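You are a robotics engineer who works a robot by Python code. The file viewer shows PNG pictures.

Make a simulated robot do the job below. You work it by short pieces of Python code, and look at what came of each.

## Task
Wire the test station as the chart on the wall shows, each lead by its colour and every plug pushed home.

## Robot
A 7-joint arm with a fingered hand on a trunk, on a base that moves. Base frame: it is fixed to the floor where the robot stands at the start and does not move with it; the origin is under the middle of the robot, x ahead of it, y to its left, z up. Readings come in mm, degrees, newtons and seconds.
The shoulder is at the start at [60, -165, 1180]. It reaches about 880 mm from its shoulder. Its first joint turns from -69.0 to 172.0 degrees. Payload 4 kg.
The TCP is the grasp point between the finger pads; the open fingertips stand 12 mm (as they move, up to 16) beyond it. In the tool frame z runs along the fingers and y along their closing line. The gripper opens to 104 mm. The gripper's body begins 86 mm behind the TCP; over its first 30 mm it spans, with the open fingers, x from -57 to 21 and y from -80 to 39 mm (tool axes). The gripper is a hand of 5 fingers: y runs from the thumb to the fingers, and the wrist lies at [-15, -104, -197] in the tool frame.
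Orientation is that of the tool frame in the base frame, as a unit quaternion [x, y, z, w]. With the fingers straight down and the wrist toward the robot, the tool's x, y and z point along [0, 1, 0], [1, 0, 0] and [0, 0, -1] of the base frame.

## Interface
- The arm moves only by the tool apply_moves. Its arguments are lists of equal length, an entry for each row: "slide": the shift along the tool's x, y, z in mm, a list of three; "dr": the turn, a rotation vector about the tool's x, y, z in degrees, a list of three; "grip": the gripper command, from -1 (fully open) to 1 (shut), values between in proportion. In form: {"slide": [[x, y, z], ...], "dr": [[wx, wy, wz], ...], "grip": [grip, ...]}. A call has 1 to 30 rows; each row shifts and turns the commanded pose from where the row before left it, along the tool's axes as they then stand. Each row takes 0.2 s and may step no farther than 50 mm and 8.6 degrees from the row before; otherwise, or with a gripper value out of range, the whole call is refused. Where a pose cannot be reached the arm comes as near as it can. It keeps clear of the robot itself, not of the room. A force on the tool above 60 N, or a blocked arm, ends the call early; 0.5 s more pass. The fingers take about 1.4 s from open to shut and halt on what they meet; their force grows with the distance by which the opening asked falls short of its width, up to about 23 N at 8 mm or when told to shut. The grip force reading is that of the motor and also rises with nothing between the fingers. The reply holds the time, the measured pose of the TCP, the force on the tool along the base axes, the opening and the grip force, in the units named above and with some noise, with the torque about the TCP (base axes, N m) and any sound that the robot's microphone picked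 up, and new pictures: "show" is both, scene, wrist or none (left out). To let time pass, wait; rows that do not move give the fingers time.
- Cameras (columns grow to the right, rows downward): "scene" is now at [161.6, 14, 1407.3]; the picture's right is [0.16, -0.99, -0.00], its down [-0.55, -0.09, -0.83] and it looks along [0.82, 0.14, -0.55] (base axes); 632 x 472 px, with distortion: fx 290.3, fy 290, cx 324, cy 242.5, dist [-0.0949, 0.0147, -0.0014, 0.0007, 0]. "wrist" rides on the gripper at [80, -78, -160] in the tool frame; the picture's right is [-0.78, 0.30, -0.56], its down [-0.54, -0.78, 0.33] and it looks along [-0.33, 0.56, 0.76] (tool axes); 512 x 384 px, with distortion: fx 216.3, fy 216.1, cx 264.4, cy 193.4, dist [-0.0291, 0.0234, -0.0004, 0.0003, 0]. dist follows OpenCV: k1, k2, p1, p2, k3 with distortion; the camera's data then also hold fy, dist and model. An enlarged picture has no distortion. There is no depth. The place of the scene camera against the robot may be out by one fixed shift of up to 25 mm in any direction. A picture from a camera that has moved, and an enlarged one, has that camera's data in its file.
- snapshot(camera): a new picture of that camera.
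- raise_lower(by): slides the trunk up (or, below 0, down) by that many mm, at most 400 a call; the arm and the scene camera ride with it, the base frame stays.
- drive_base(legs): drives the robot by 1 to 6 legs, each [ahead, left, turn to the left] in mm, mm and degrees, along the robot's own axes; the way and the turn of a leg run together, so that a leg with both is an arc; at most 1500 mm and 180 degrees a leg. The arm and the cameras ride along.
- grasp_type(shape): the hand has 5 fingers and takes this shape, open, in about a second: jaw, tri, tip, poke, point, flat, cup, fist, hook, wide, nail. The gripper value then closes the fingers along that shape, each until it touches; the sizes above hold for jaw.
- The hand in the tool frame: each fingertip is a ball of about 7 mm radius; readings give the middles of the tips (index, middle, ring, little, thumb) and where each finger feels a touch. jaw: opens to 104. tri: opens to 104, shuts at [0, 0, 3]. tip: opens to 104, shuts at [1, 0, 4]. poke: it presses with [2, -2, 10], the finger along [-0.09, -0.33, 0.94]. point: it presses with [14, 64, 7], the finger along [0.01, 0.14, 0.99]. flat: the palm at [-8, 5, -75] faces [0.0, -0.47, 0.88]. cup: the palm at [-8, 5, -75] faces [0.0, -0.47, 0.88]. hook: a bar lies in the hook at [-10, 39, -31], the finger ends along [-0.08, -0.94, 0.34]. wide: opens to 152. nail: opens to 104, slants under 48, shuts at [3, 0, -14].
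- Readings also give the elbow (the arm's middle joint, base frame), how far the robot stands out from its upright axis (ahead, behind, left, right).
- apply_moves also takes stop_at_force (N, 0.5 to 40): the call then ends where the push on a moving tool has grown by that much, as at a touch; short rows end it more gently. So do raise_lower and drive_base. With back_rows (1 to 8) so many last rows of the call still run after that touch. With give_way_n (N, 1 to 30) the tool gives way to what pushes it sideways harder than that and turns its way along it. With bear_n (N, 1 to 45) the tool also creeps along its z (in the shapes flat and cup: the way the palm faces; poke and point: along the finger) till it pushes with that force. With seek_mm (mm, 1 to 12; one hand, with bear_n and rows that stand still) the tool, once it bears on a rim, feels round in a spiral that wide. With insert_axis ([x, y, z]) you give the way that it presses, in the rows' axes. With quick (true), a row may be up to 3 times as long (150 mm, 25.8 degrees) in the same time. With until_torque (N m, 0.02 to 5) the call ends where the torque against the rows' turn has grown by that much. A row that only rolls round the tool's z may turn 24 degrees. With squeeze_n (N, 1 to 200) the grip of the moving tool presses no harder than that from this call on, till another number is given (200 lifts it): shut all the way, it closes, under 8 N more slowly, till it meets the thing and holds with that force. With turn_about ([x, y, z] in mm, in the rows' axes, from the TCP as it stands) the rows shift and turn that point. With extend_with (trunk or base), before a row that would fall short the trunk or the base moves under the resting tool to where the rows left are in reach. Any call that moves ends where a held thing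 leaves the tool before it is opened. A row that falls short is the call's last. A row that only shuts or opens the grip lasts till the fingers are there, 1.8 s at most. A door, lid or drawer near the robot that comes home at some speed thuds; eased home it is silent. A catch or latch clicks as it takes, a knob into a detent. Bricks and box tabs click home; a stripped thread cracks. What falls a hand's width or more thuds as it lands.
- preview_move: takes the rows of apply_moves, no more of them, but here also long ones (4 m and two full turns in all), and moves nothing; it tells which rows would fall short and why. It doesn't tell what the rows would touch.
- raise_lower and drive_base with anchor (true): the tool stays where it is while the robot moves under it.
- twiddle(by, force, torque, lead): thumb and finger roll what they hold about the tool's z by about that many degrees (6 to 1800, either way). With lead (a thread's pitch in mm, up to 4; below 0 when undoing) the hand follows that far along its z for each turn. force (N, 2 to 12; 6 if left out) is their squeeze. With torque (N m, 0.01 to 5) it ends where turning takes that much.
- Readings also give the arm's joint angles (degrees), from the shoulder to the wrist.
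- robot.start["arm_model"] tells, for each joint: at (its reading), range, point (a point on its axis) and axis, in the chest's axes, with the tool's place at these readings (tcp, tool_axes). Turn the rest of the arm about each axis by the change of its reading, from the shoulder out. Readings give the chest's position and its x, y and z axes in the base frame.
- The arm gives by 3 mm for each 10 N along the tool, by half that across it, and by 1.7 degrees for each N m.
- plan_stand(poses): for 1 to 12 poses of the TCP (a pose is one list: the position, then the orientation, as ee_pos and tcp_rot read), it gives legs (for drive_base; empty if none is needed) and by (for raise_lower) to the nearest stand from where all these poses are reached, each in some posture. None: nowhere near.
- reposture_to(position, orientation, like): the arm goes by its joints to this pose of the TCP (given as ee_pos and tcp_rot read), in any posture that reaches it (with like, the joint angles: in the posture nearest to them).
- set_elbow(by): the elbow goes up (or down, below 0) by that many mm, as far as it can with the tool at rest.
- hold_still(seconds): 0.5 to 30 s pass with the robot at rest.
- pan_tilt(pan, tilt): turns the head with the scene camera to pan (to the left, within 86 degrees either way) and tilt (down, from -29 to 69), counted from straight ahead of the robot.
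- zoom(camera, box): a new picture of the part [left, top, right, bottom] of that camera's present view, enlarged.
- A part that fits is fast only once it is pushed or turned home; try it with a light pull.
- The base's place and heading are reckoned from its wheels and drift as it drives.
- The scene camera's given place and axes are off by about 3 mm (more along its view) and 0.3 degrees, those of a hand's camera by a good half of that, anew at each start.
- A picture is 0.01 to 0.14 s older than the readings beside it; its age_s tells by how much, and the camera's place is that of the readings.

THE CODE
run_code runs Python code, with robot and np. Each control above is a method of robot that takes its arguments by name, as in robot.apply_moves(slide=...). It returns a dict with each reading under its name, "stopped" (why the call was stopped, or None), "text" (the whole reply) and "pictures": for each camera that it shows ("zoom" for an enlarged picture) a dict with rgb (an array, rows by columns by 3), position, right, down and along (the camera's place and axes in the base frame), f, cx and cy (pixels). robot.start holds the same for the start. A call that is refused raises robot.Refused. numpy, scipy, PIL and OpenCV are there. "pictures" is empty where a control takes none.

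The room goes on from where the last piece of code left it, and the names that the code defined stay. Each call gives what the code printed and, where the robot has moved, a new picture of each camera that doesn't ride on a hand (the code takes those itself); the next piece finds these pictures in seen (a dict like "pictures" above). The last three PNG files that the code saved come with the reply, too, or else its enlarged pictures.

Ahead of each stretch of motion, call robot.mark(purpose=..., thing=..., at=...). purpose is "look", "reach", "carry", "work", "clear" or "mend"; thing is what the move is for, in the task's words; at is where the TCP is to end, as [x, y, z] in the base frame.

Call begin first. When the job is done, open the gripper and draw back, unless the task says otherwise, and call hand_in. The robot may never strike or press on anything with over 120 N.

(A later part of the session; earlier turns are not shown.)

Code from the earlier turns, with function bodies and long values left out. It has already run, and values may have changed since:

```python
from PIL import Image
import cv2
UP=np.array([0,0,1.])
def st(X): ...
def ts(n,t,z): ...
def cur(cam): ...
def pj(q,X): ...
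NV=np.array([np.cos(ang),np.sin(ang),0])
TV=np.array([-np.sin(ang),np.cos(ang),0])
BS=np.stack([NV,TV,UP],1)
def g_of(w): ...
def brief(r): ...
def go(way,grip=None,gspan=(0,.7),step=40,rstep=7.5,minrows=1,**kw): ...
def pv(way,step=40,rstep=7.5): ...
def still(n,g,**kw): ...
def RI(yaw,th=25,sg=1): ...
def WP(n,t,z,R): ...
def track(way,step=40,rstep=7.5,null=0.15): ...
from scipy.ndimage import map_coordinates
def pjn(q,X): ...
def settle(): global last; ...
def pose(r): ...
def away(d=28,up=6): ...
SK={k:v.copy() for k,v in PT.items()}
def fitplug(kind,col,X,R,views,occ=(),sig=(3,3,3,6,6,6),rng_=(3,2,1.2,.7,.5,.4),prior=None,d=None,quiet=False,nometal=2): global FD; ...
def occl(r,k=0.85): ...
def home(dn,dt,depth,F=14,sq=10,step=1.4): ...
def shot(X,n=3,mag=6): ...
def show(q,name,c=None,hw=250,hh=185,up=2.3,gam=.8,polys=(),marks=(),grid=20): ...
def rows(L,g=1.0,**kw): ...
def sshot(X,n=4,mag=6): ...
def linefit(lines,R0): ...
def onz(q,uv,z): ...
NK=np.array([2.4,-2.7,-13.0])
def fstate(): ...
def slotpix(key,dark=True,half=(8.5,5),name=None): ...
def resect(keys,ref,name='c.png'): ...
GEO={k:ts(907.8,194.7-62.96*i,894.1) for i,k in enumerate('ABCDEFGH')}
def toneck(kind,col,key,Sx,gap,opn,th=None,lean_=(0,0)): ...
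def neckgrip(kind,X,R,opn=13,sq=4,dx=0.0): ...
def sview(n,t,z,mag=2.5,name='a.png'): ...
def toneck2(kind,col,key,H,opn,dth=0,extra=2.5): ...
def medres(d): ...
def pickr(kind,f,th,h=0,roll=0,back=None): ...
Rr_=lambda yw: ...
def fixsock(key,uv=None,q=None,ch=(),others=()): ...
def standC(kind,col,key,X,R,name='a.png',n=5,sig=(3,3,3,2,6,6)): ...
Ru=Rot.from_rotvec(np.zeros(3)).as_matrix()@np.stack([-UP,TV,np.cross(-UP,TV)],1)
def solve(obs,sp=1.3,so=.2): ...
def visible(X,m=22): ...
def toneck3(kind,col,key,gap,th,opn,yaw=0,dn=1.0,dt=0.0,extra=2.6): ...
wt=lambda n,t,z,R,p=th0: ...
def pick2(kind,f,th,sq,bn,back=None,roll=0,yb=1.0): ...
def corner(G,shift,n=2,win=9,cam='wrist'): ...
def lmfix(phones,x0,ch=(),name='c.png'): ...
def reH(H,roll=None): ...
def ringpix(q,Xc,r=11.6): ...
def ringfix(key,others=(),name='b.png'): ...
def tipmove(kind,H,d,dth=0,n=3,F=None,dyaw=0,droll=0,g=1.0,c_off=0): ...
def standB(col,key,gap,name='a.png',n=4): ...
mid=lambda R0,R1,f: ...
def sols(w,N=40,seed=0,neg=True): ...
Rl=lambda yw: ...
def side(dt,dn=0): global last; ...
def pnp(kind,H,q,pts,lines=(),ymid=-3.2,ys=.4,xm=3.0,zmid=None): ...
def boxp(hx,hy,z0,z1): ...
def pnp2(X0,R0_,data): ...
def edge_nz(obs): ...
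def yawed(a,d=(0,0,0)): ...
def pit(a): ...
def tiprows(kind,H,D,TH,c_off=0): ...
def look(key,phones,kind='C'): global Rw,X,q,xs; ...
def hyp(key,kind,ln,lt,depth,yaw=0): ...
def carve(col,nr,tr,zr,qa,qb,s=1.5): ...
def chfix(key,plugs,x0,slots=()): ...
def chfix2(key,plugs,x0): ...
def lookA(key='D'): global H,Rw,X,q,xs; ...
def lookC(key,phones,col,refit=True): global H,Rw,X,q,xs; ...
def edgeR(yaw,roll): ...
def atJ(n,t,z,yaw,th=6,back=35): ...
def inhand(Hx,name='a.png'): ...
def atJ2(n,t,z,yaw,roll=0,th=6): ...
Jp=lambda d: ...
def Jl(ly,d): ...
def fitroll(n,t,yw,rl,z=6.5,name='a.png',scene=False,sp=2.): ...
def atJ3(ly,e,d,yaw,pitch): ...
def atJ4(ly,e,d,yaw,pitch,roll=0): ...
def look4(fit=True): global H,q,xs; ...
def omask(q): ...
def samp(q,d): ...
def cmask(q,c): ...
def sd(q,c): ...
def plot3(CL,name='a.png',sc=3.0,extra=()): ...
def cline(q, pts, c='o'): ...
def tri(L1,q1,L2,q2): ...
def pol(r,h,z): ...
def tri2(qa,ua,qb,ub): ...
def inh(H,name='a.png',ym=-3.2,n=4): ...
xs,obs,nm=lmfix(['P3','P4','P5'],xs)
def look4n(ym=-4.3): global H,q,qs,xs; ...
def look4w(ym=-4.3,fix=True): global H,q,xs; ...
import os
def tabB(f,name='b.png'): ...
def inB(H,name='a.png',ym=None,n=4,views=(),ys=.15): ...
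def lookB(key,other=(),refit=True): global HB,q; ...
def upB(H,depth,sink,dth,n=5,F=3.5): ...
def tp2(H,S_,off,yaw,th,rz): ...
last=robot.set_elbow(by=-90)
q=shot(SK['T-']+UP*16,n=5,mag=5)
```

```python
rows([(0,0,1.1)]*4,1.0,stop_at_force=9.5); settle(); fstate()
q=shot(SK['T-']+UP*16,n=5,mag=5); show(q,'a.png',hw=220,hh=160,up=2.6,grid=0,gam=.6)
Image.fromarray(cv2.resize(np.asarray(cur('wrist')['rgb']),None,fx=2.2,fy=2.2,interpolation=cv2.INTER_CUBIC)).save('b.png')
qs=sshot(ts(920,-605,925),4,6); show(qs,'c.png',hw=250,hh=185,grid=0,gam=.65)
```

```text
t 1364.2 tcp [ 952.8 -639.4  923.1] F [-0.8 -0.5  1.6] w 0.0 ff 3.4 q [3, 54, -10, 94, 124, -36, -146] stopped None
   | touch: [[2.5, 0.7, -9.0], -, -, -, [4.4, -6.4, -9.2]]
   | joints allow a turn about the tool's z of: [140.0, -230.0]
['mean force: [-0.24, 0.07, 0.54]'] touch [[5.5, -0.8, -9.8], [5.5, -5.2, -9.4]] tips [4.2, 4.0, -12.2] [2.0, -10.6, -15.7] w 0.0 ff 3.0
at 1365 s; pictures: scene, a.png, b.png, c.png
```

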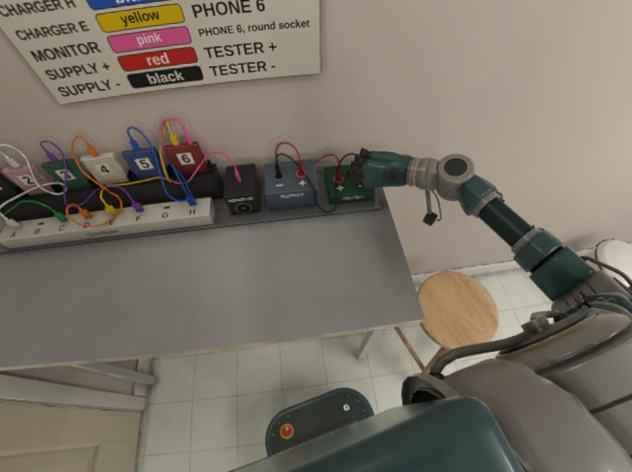

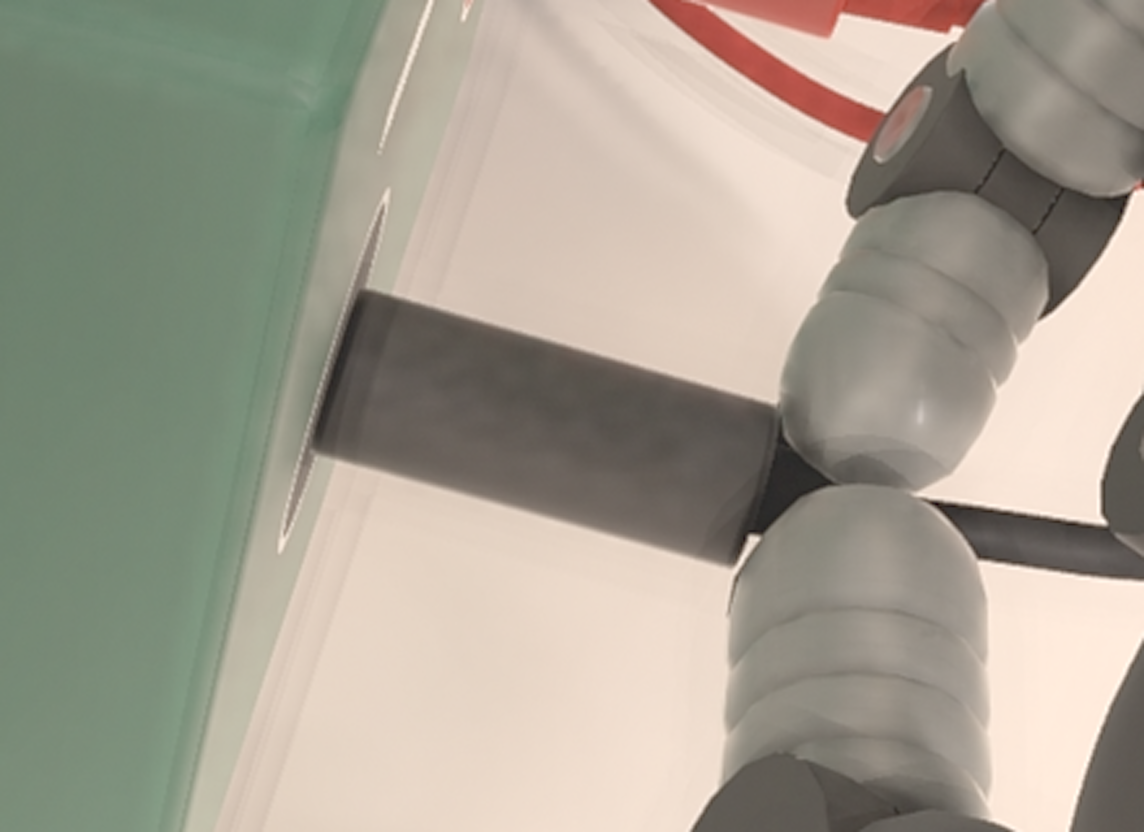

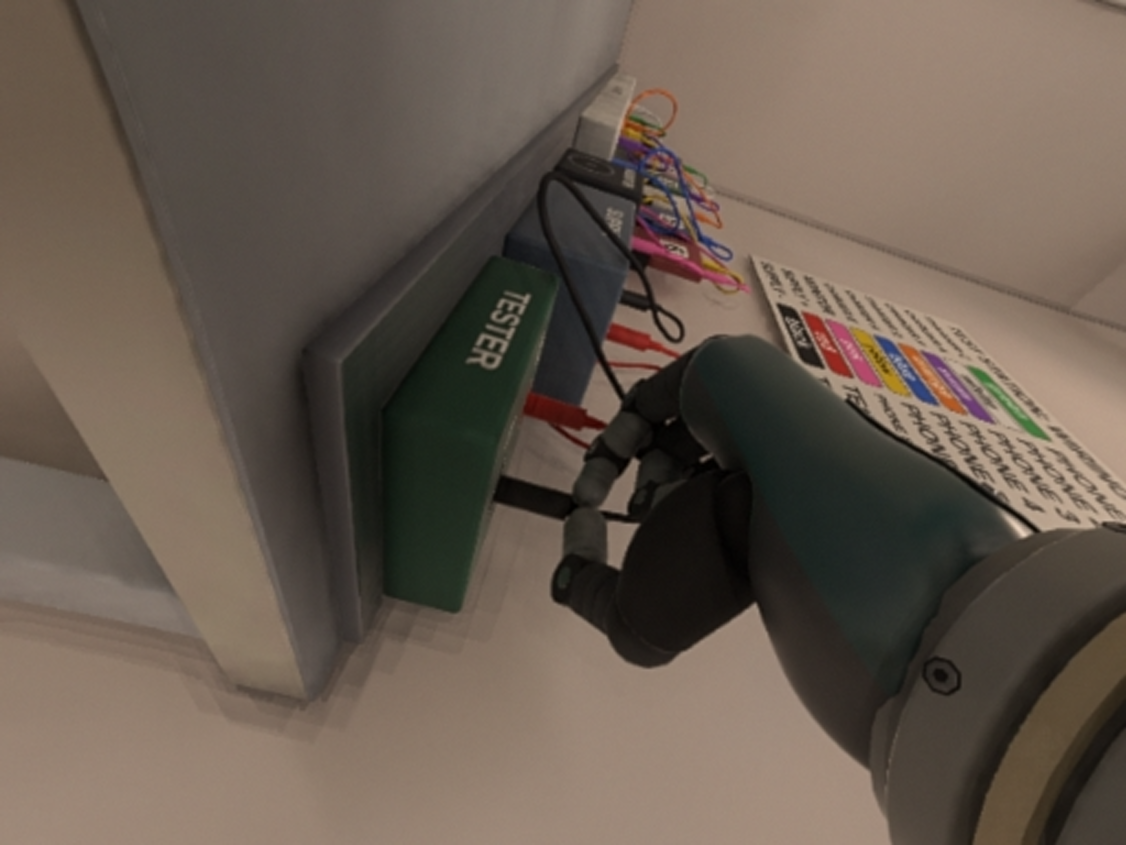

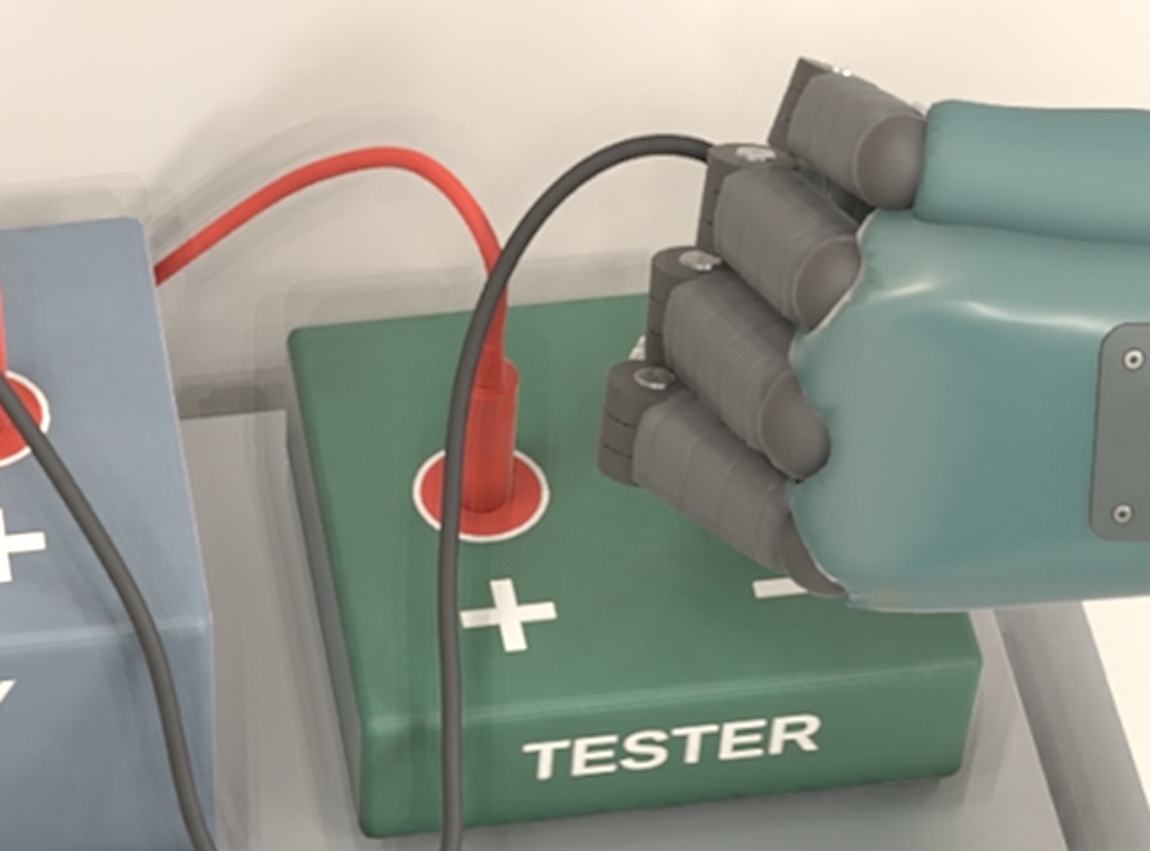

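```python
rows([(0,0,0.8)]*2,1.0,stop_at_force=2.6); settle(); fstate()
q=shot(SK['T-']+UP*16,n=5,mag=5); show(q,'a.png',hw=220,hh=160,up=2.6,grid=0,gam=.6)
w=[away(35,4),WP(830,-680,975,RI(14,35))]
pv(w)
robot.mark(purpose='clear',thing='black plug in TESTER minus',at=w[-1][0].tolist())
still(2,g_of(18))
go(w,grip=g_of(60),gspan=(.45,1),step=22); fstate()
sview(900,-540,920,2.4,'b.png')
```

```text
t 1365.4 tcp [ 952.9 -638.9  923.7] F [-0.6 -0.  -1.4] w 0.0 ff 2.7 q [3, 54, -10, 94, 124, -36, -146] stopped None
   | touch: [[3.9, -1.3, -8.2], -, -, -, [4.8, -5.7, -8.7]]
   | joints allow a turn about the tool's z of: [140.0, -230.0]
['mean force: [-0.82, -0.53, -2.24]'] touch [[4.2, -0.7, -9.1], [6.0, -5.8, -7.9]] tips [4.9, 3.9, -13.8] [2.2, -10.7, -13.6] w 0.0 ff 6.9
4 rows: every row is in reach
fingertips at the last pose, as now bent (base frame): [[986.0, -416.0, 973.0], [966.0, -435.0, 1008.0], [970.0, -435.0, 1026.0], [972.0, -435.0, 1038.0], [994.0, -428.0, 976.0]]
t 1367.2 tcp [ 951.7 -639.4  924.7] F [ 0.4 -0.5  1. ] w 18.7 ff 0.1 q [3, 54, -10, 94, 124, -36, -146] stopped None
   | mean force: [-0.21, -0.21, -0.74]
   | joints allow a turn about the tool's z of: [140.0, -230.0]
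t 1368.9 tcp [ 841.5 -673.3  968.1] F [-0.3 -0.2 -0.1] w 58.0 ff 0.1 q [-47, 76, 30, 119, 120, -27, -122] stopped None
   | joints allow a turn about the tool's z of: [180.0, -200.0]
   rows 6 err [-0.8  1.3 -0.5] [-0.3  0.3  0.2]
[] touch [] tips [-0.8, 34.1, -6.3] [-0.6, -36.8, -6.9] w 58.0 ff 0.1
at 1369 s; pictures: scene, a.png, b.png
```

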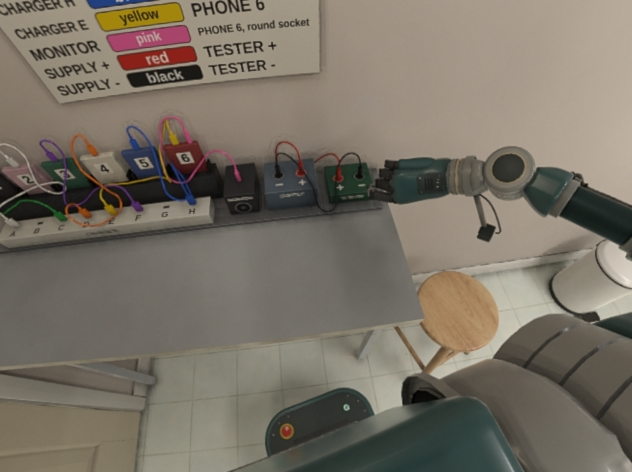

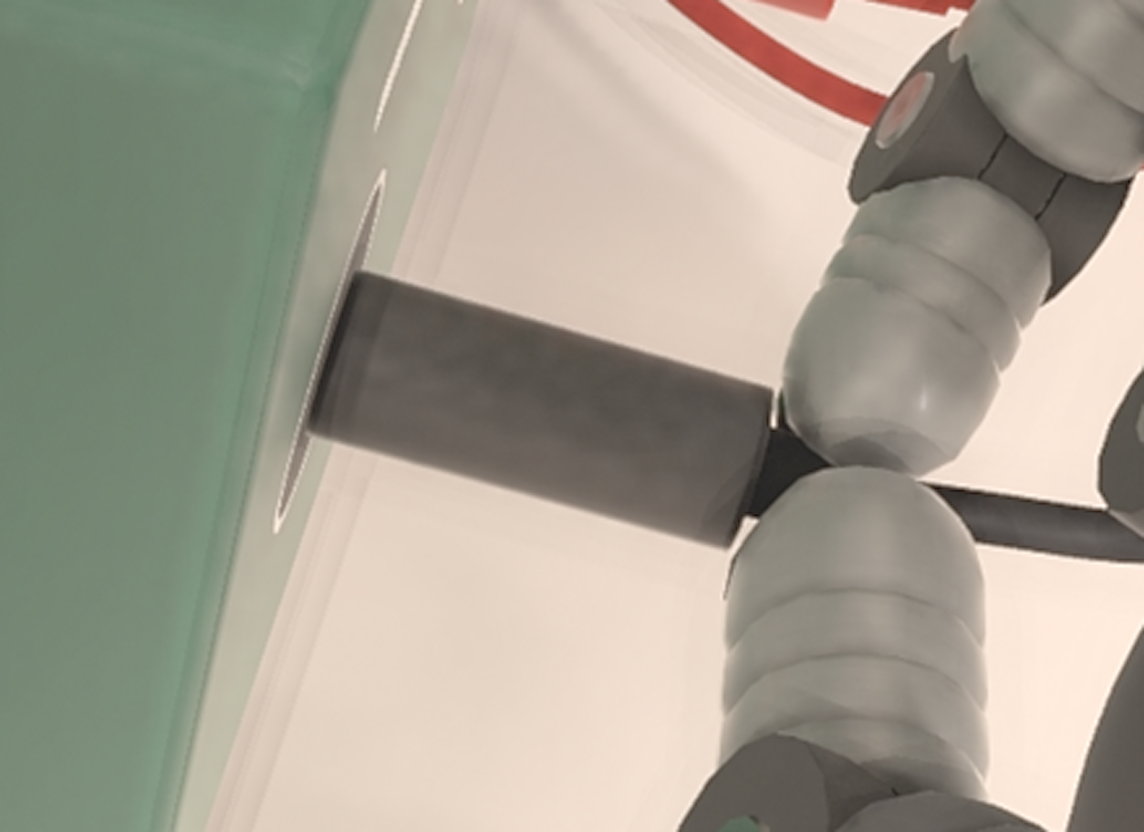

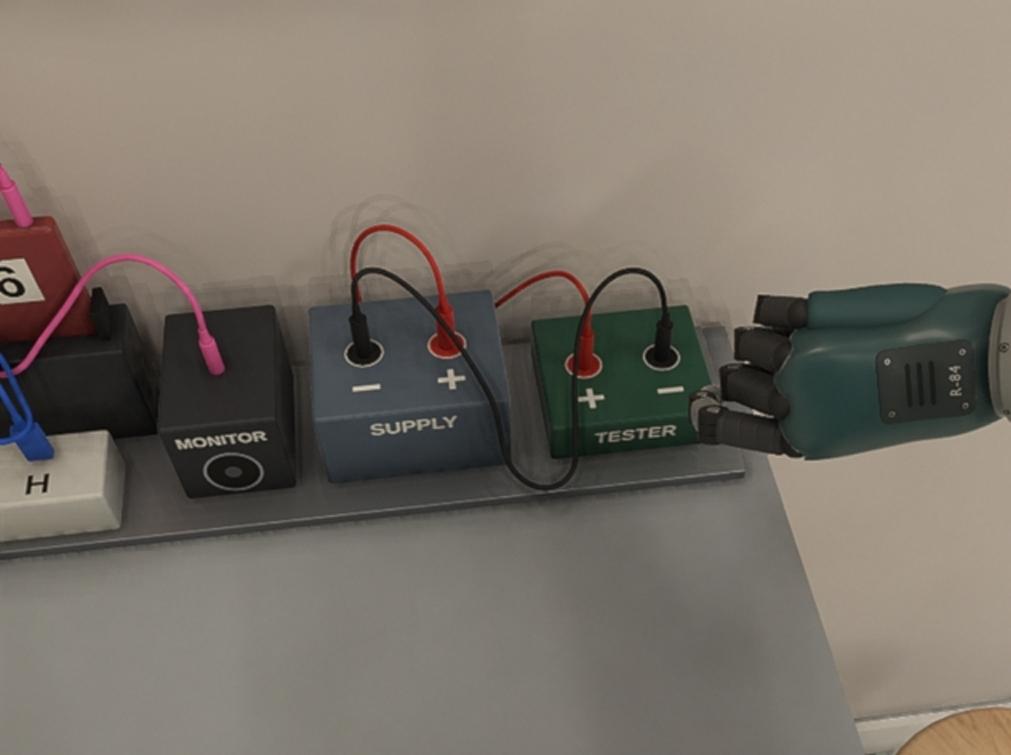

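```python
off=ts(-0.5,-3,0)
keys=['A','C','D','E','F','H','M','P1','P2','P3','P4','P5','P6','P6r','S-','S+','T+','T-']
ims=[]
for k in keys:
    X=SK[k]+(off if k not in('S-','T-','S+','T+') else 0)+UP*10
    q=sshot(X,4,6); u=pj(q,X); im=np.asarray(q['rgb'],np.float32); hw=48
    uu=int(np.clip(u[0],hw,im.shape[1]-hw)); vv=int(np.clip(u[1],hw,im.shape[0]-hw))
    c=cv2.resize(im[vv-hw:vv+hw,uu-hw:uu+hw],None,fx=4,fy=4,interpolation=cv2.INTER_CUBIC); c=(np.clip(c/np.percentile(c,99.5),0,1)**.75*255).astype(np.uint8).copy()
    cv2.putText(c,k,(6,26),0,.9,(255,255,0),2); ims.append(c)
Image.fromarray(np.vstack([np.hstack(ims[i:i+3]) for i in (0,3,6)])).save('a.png')
Image.fromarray(np.vstack([np.hstack(ims[i:i+3]) for i in (9,12,15)])).save('b.png')
sview(940,-60,960,2.4,'c.png')
```

```text
at 1369 s; pictures: a.png, b.png, c.png
```

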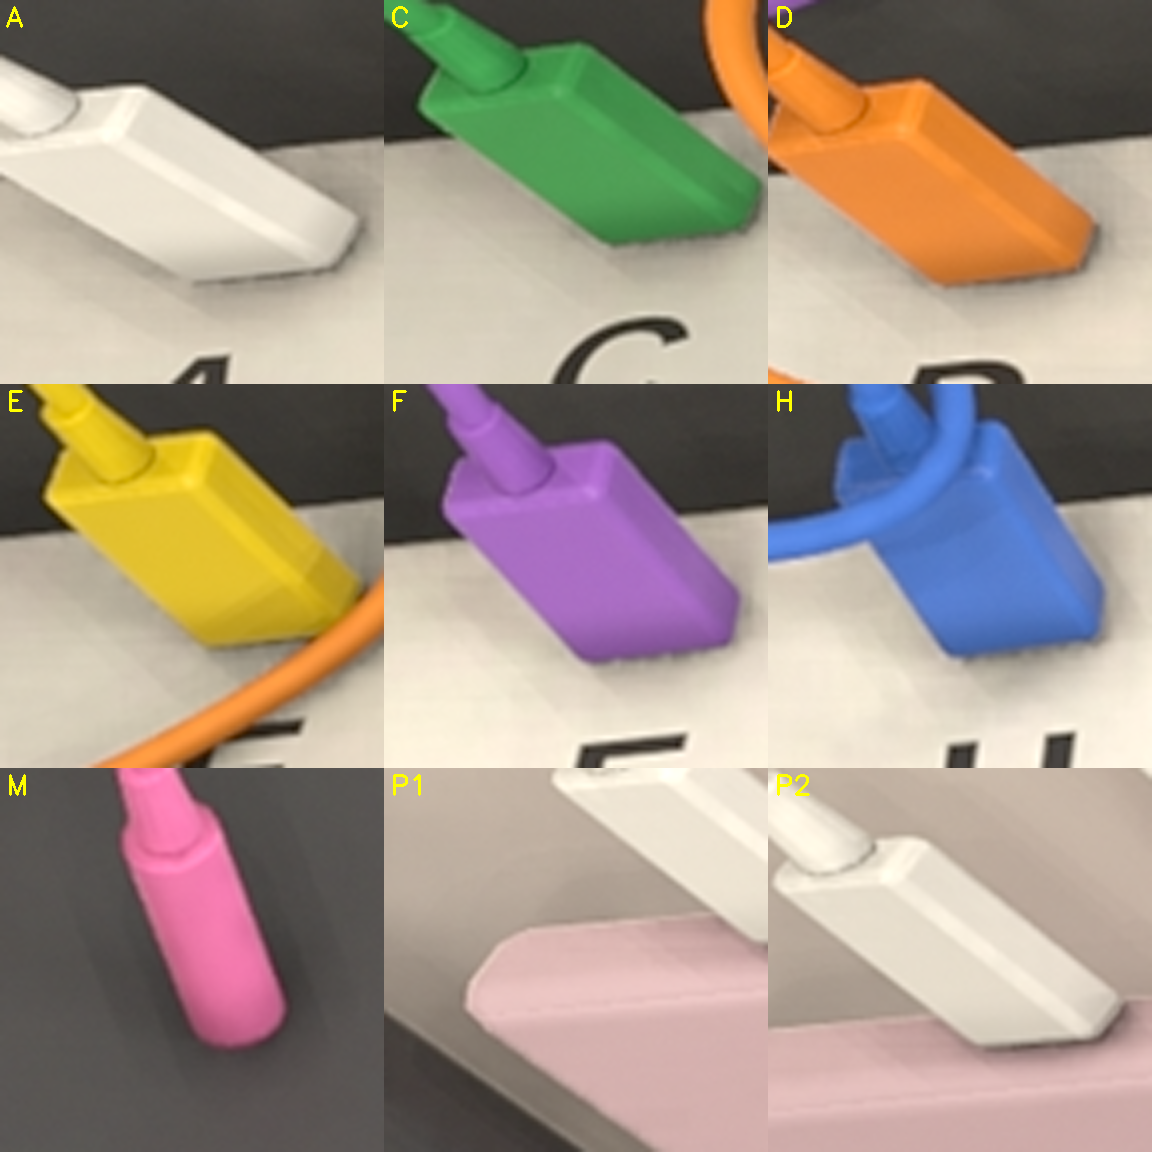

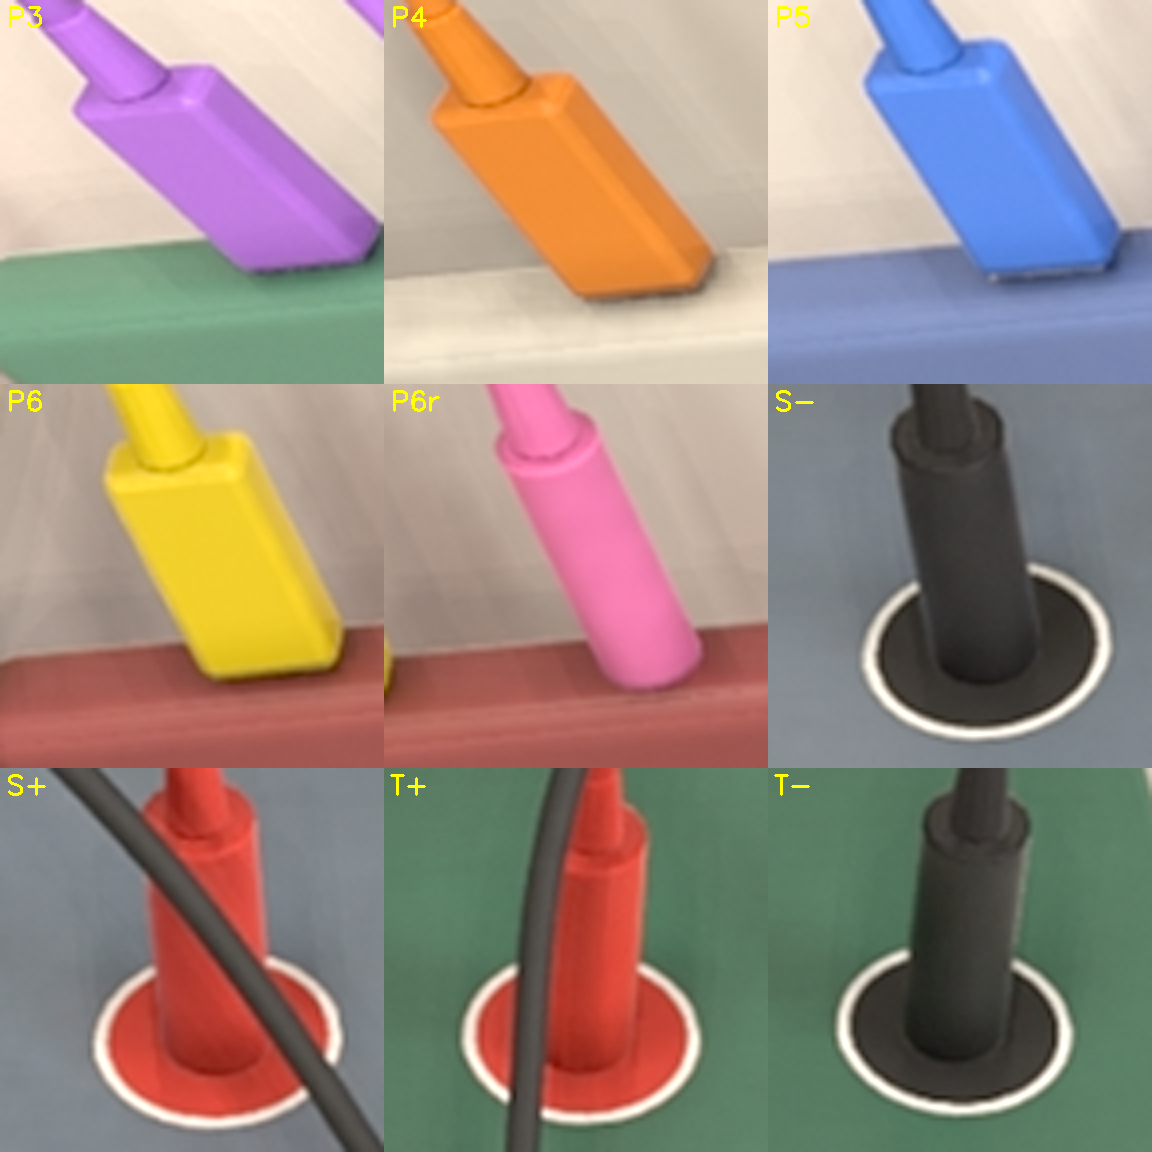

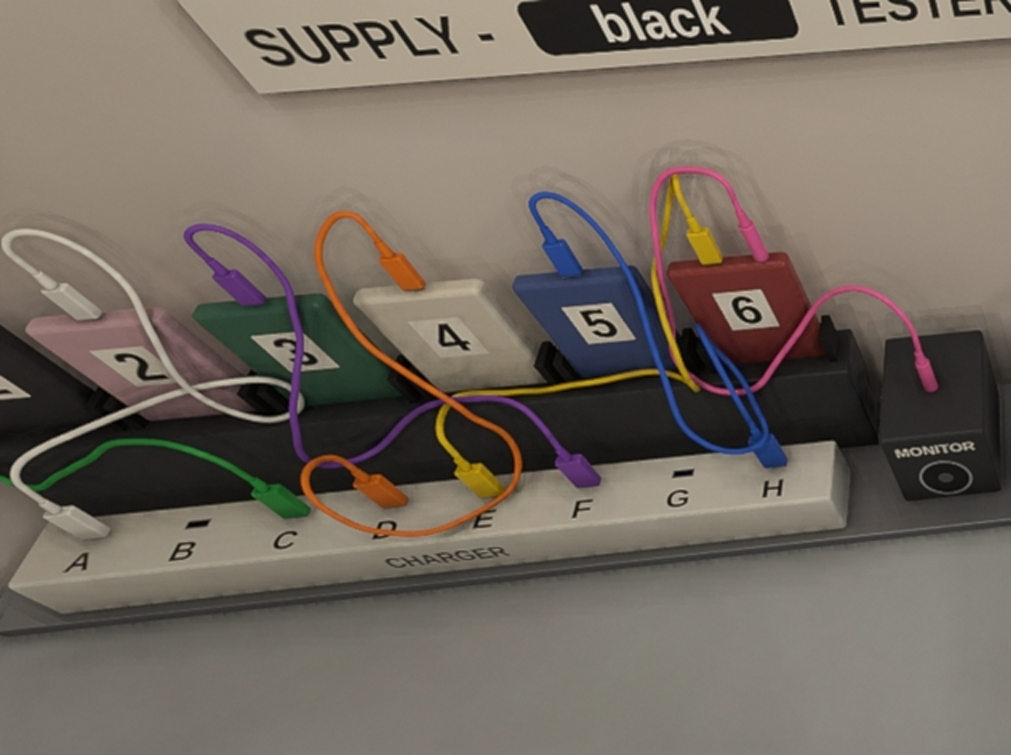

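```python
robot.mark(purpose='look',thing='wired station and chart',at=pose(last)[0].tolist())
r=robot.pan_tilt(pan=12,tilt=24); last=r; brief(r)
Image.fromarray(cv2.resize(np.asarray(cur('scene')['rgb']),None,fx=1.9,fy=1.9,interpolation=cv2.INTER_CUBIC)).save('c.png')
ims=[]
for k in ['P1','P2','P3','P4','P5','P6']:
    X=SK[k]+off+UP*9
    q=sshot(X,8,6); u=pj(q,X); im=np.asarray(q['rgb'],np.float32); hw=44
    uu=int(np.clip(u[0],hw,im.shape[1]-hw)); vv=int(np.clip(u[1],hw,im.shape[0]-hw))
    c=cv2.resize(im[vv-hw:vv+hw,uu-hw:uu+hw],None,fx=4.5,fy=4.5,interpolation=cv2.INTER_CUBIC); c=(np.clip(c/np.percentile(c,99.5),0,1)**.75*255).astype(np.uint8).copy()
    cv2.putText(c,k,(6,26),0,.9,(255,255,0),2); ims.append(c)
Image.fromarray(np.vstack([np.hstack(ims[i:i+3]) for i in (0,3)])).save('a.png')
q=shot(ts(972,-150,1020),8,6); show(q,'b.png',c=pj(q,ts(972,-130,1022)),hw=150,hh=150,up=3.4,grid=0)
```

```text
t 1370.3 tcp [ 842.3 -674.3  968.6] F [-0.1  0.2 -0.7] w 59.4 ff 0.1 q [-47, 76, 30, 119, 120, -27, -122] stopped None
at 1370 s; pictures: scene, c.png, a.png, b.png
```

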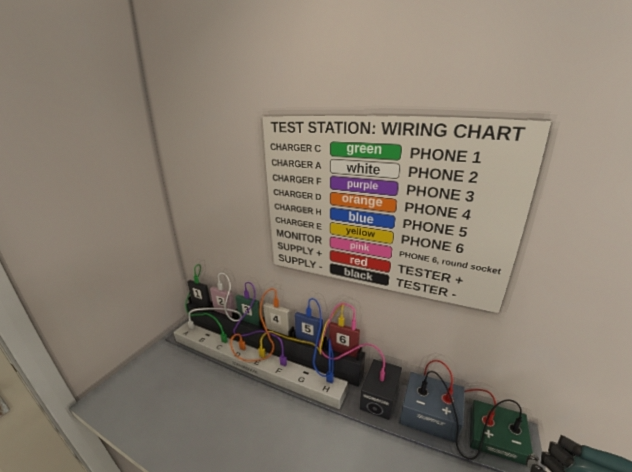

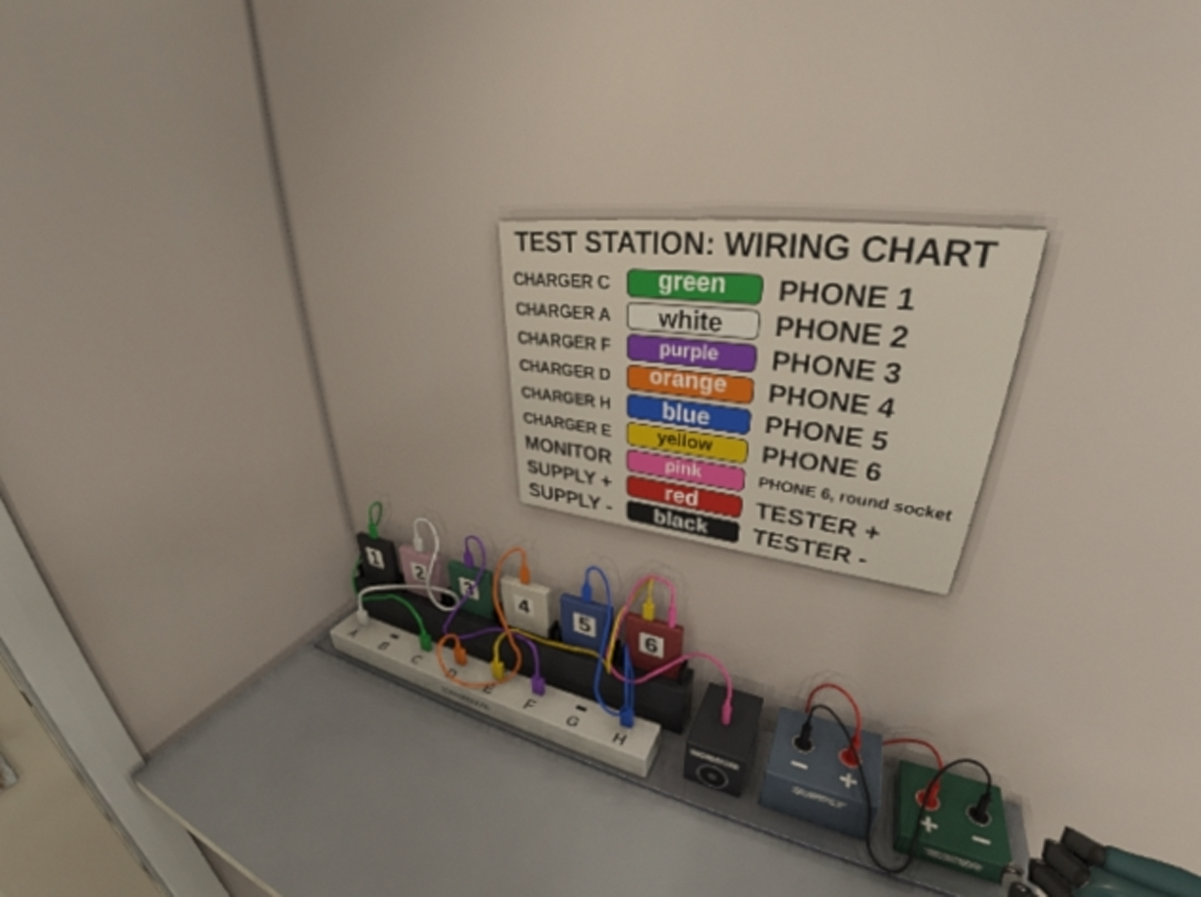

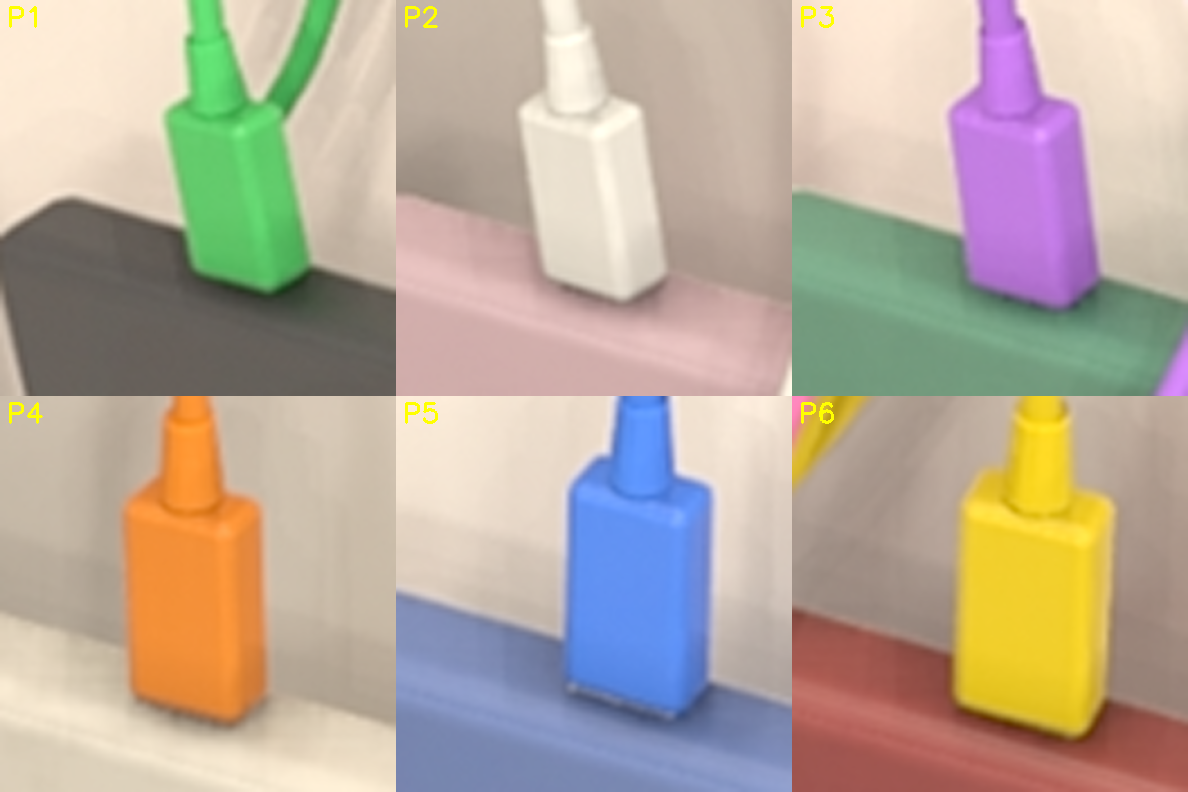

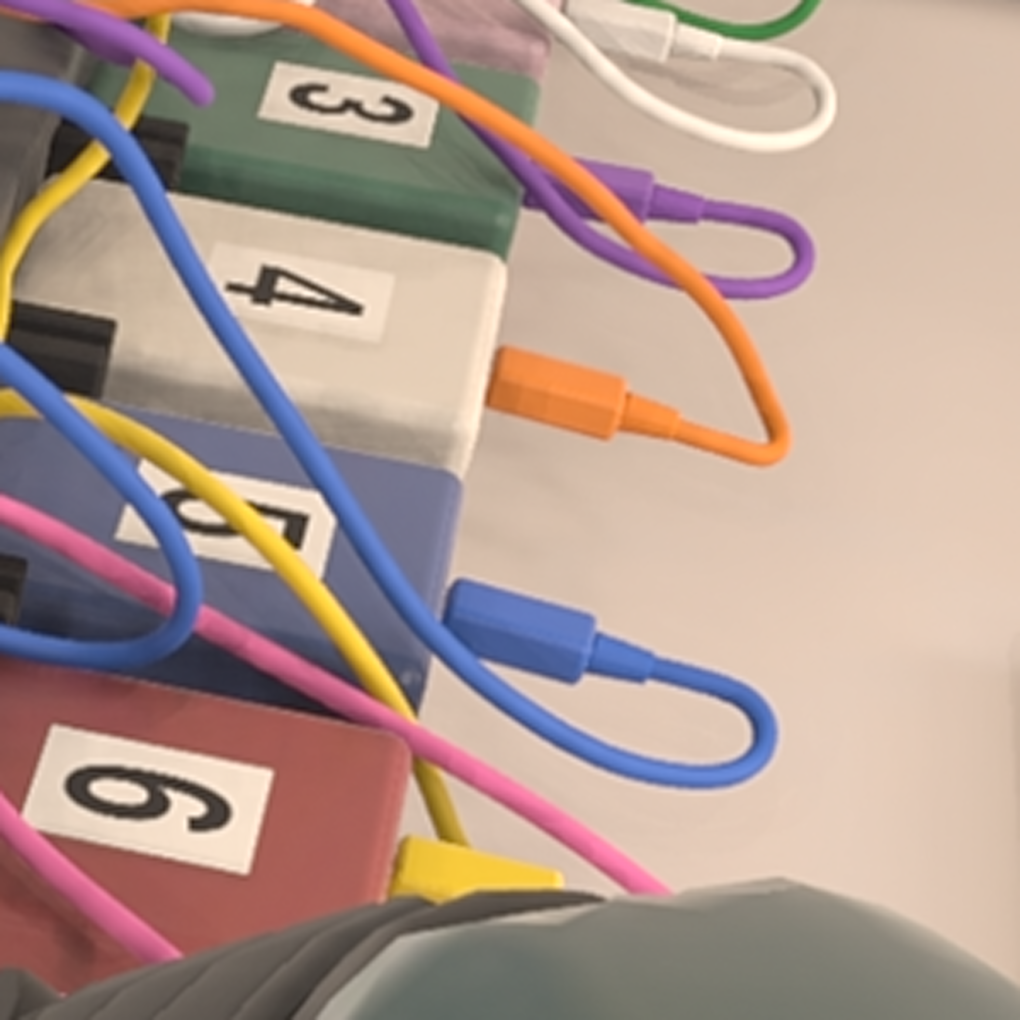

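```python
res={}
ims=[]
for k,col in [('P4','orange'),('P5','blue'),('P6','yellow'),('P2','white')]:
    S_=GEO[k]+xs+off
    qw=shot(S_+UP*10,12,6)
    show(qw,'t.png',c=pj(qw,S_+UP*8),hw=36,hh=36,up=8,grid=0); ims.append(np.array(Image.open('t.png')))
    if k not in('P4','P5'): continue
    qs=sshot(S_+UP*10,8,6)
    X,R=fitplug('C',col,S_+UP*.3,Ru,[qw],occl(last),sig=(4,4,4,2,3,3),nometal=99,rng_=(5,4,3,2,1.2,.7,.5,.4))
    # phone top silhouette either side of the plug
    im=cv2.GaussianBlur(np.asarray(qw['rgb'],np.float32),(0,0),.6); ed=[]
    for dt in (-27,-24,-21,21,24,27):
        zz=np.linspace(-3,3,121); pts=np.array([X+TV*dt-NV*4+UP*z for z in zz]); uv=pjn(qw,pts)
        v=np.stack([map_coordinates(im[...,c],[uv[:,1],uv[:,0]],order=1) for c in range(3)],1); g=np.linalg.norm(np.gradient(v,axis=0),axis=1); g=np.convolve(g,np.ones(9)/9,'same'); ed.append(zz[g.argmax()])
    print(k,'cam',st(qw['position']),'phone edge below plug front',np.round(ed,2),'axis',(BS.T@R)[:2,0]*57.3)
Image.fromarray(np.vstack([np.hstack(ims[:2]),np.hstack(ims[2:])])).save('a.png'); os.remove('t.png')
```

```text
fit d [ 0.7 -0.3 -0.2 -0.9  4.4  0.6] n 63 med 0.18 px
P4 cam [ 691.6 -795.4  994.8] phone edge below plug front [-0.5 -0.1 -0.3 -0.1 -0.3 -0.1] axis [-4.4  0.6]
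fit d [ 1.  -0.6 -0.1 -0.8  3.1  1.7] n 66 med 0.24 px
P5 cam [ 691.6 -795.4  994.8] phone edge below plug front [-0.7  0.6 -1.6 -1.1 -0.8 -1. ] axis [-3.1  1.7]
Traceback (most recent call last):
  File "code680", line 4, in <module>
    S_=GEO[k]+xs+off
       ~~~^^^
KeyError: 'P6'
at 1370 s; pictures: t.png
```

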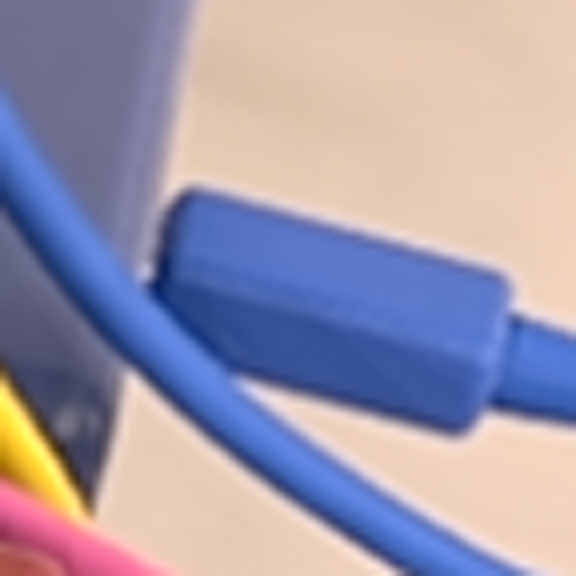

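```python
SK['P5']=GEO['P5']+xs+off
nk=SK['P5']+BS@np.array([1.5,0,0.5+21.7+7.5]); Rn=RI(-12,20)
w=[WP(800,-560,1030,RI(8,34)),WP(800,-330,1075,RI(-4,28)),(nk-Rn@NK-BS@np.array([75,-14,-12]),Rn),(nk-Rn@NK,Rn)]
pv(w); track(w)
sview(965,-185,1030,5.5,'a.png')
```

```text
18 rows: every row is in reach
fingertips at the last pose, as now bent (base frame): [[990.0, 150.0, 1047.0], [956.0, 106.0, 1070.0], [954.0, 103.0, 1088.0], [952.0, 102.0, 1100.0], [994.0, 75.0, 1047.0]]
0 [ 842. -674.  969.] [ -36.   71.   23.  119.  112.  -33. -117.] e0 0 wr [ 720. -812. 1095.] el [ 441. -966. 1129.]
3 [ 818. -589. 1012.] [-21.  77.   8. 135.  67. -26. -62.] e0 0 wr [ 683. -718. 1136.] el [ 481. -966. 1149.]
6 [ 805. -480. 1046.] [ 21.  50. -27. 142.  34. -60. -40.] e6 0 wr [ 661. -595. 1162.] el [ 568. -866. 1019.]
9 [ 806. -365. 1068.] [ 37.  23. -48. 136.   9. -82. -32.] e0 0 wr [ 638. -464. 1177.] el [ 640. -714.  977.]
12 [ 846. -246. 1067.] [ 46.   5. -58. 112.  -6. -80. -27.] e0 0 wr [ 662. -328. 1164.] el [ 666. -600.  994.]
15 [ 908. -156. 1056.] [ 55.  -6. -65.  84. -13. -69. -17.] e0 0 wr [ 711. -222. 1139.] el [ 681. -526. 1040.]
18 [ 987. -169. 1043.] [ 61.  -3. -66.  71.  -8. -57. -14.] e0 0 wr [ 789. -234. 1125.] el [ 704. -538. 1070.]
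at 1370 s; pictures: scene, a.png
```

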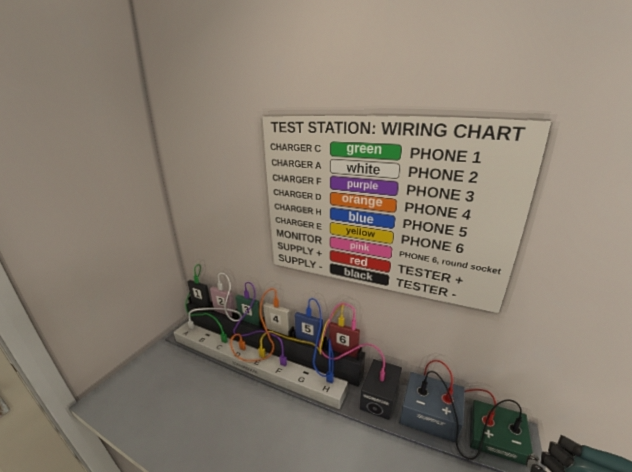

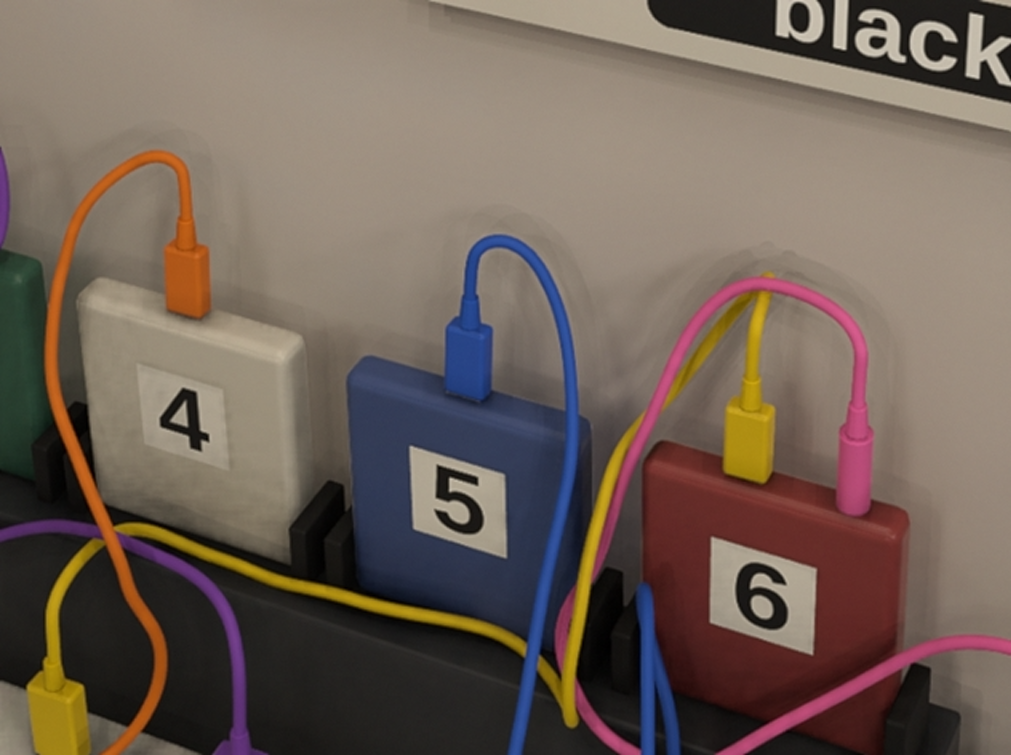

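```python
Rn=RI(-18,20)
robot.mark(purpose='mend',thing='small blue plug in phone 5, press fully home',at=(nk-Rn@NK).tolist())
w=[WP(815,-570,1050,RI(8,36)),WP(820,-400,1100,RI(-4,32))]
pv(w); go(w,grip=g_of(16),gspan=(0,1),step=35); print('elbow',st(last['elbow']))
```

```text
8 rows: every row is in reach
fingertips at the last pose, as now bent (base frame): [[901.0, -115.0, 1098.0], [880.0, -162.0, 1128.0], [881.0, -165.0, 1146.0], [882.0, -166.0, 1158.0], [916.0, -189.0, 1098.0]]
t 1373.3 tcp [ 833.8 -398.3 1096.1] F [ 0.2 -0.1  0.3] w 16.5 ff 0.0 q [-56, 145, 50, 136, 18, -55, 43] stopped None
   | joints allow a turn about the tool's z of: [20.0, -60.0]
   rows 9 err [0.1 0.5 1.7] [ 0.1 -0.2  0.1]
elbow [ 699.  -766.3 1378. ]
at 1373 s; pictures: scene
```

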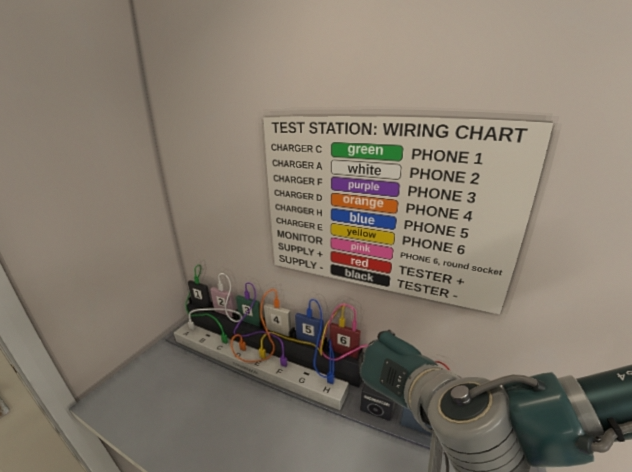

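```python
w=[WP(850,-230,1085,RI(-12,25)),(nk-Rn@NK-BS@np.array([55,-18,-6]),Rn),(nk-Rn@NK,Rn)]
pv(w); track(w)
P,R=pose(last); w2=[(nk-Rn@NK-BS@np.array([55,250-18,-6]),Rn),(nk-Rn@NK-TV*250,Rn)]
pv(w2); track(w2)
```

```text
10 rows: would fall short: row 2, 3, 4, 5, 6, 7, 8 (row 2: joint 1, 2 at its end (1 is at the shoulder); short by 34.0 mm and 2.0 degrees; another posture of the arm reaches the last pose; with extend_with the robot looks for a place from which the rows are in reach)
fingertips at the last pose, as now bent (base frame): [[984.0, 126.0, 1045.0], [956.0, 108.0, 1067.0], [954.0, 105.0, 1085.0], [952.0, 104.0, 1098.0], [982.0, 94.0, 1046.0]]
0 [ 834. -398. 1096.] [-55. 145.  50. 135.  18. -55.  43.] e0 0 wr [ 667. -492. 1213.] el [ 695. -764. 1380.]
3 [ 846. -298. 1090.] [-55. 145.  55. 130.  23. -49.  39.] e80 9 wr [ 687. -476. 1239.] el [ 694. -763. 1381.]
6 [ 885. -189. 1070.] [-55. 145.  55. 125.  20. -42.  39.] e182 18 wr [ 713. -472. 1247.] el [ 694. -763. 1381.]
9 [ 968. -164. 1044.] [-55. 145.  49. 121.   7. -39.  49.] e230 22 wr [ 747. -486. 1228.] el [ 695. -764. 1380.]
10 [ 987. -170. 1043.] [-55. 145.  48. 119.   6. -37.  49.] e230 21 wr [ 758. -488. 1228.] el [ 695. -764. 1379.]
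5 rows: would fall short: row 2, 3 (row 2: joint 1, 2 at its end (1 is at the shoulder); short by 23.0 mm and 4.0 degrees; another posture of the arm reaches the last pose; with extend_with the robot looks for a place from which the rows are in reach)
fingertips at the last pose, as now bent (base frame): [[1053.0, -114.0, 1044.0], [1026.0, -132.0, 1067.0], [1023.0, -135.0, 1084.0], [1022.0, -136.0, 1097.0], [1051.0, -146.0, 1045.0]]
0 [ 834. -398. 1096.] [-55. 145.  50. 135.  18. -55.  43.] e0 0 wr [ 667. -492. 1213.] el [ 695. -764. 1380.]
3 [ 935. -403. 1049.] [-64. 145.  46. 122.   6. -59.  44.] e40 5 wr [ 736. -496. 1161.] el [ 714. -760. 1341.]
5 [ 987. -420. 1043.] [-64. 145.  43. 114.   4. -51.  47.] e39 4 wr [ 782. -508. 1154.] el [ 715. -761. 1340.]
at 1373 s; pictures: scene
```

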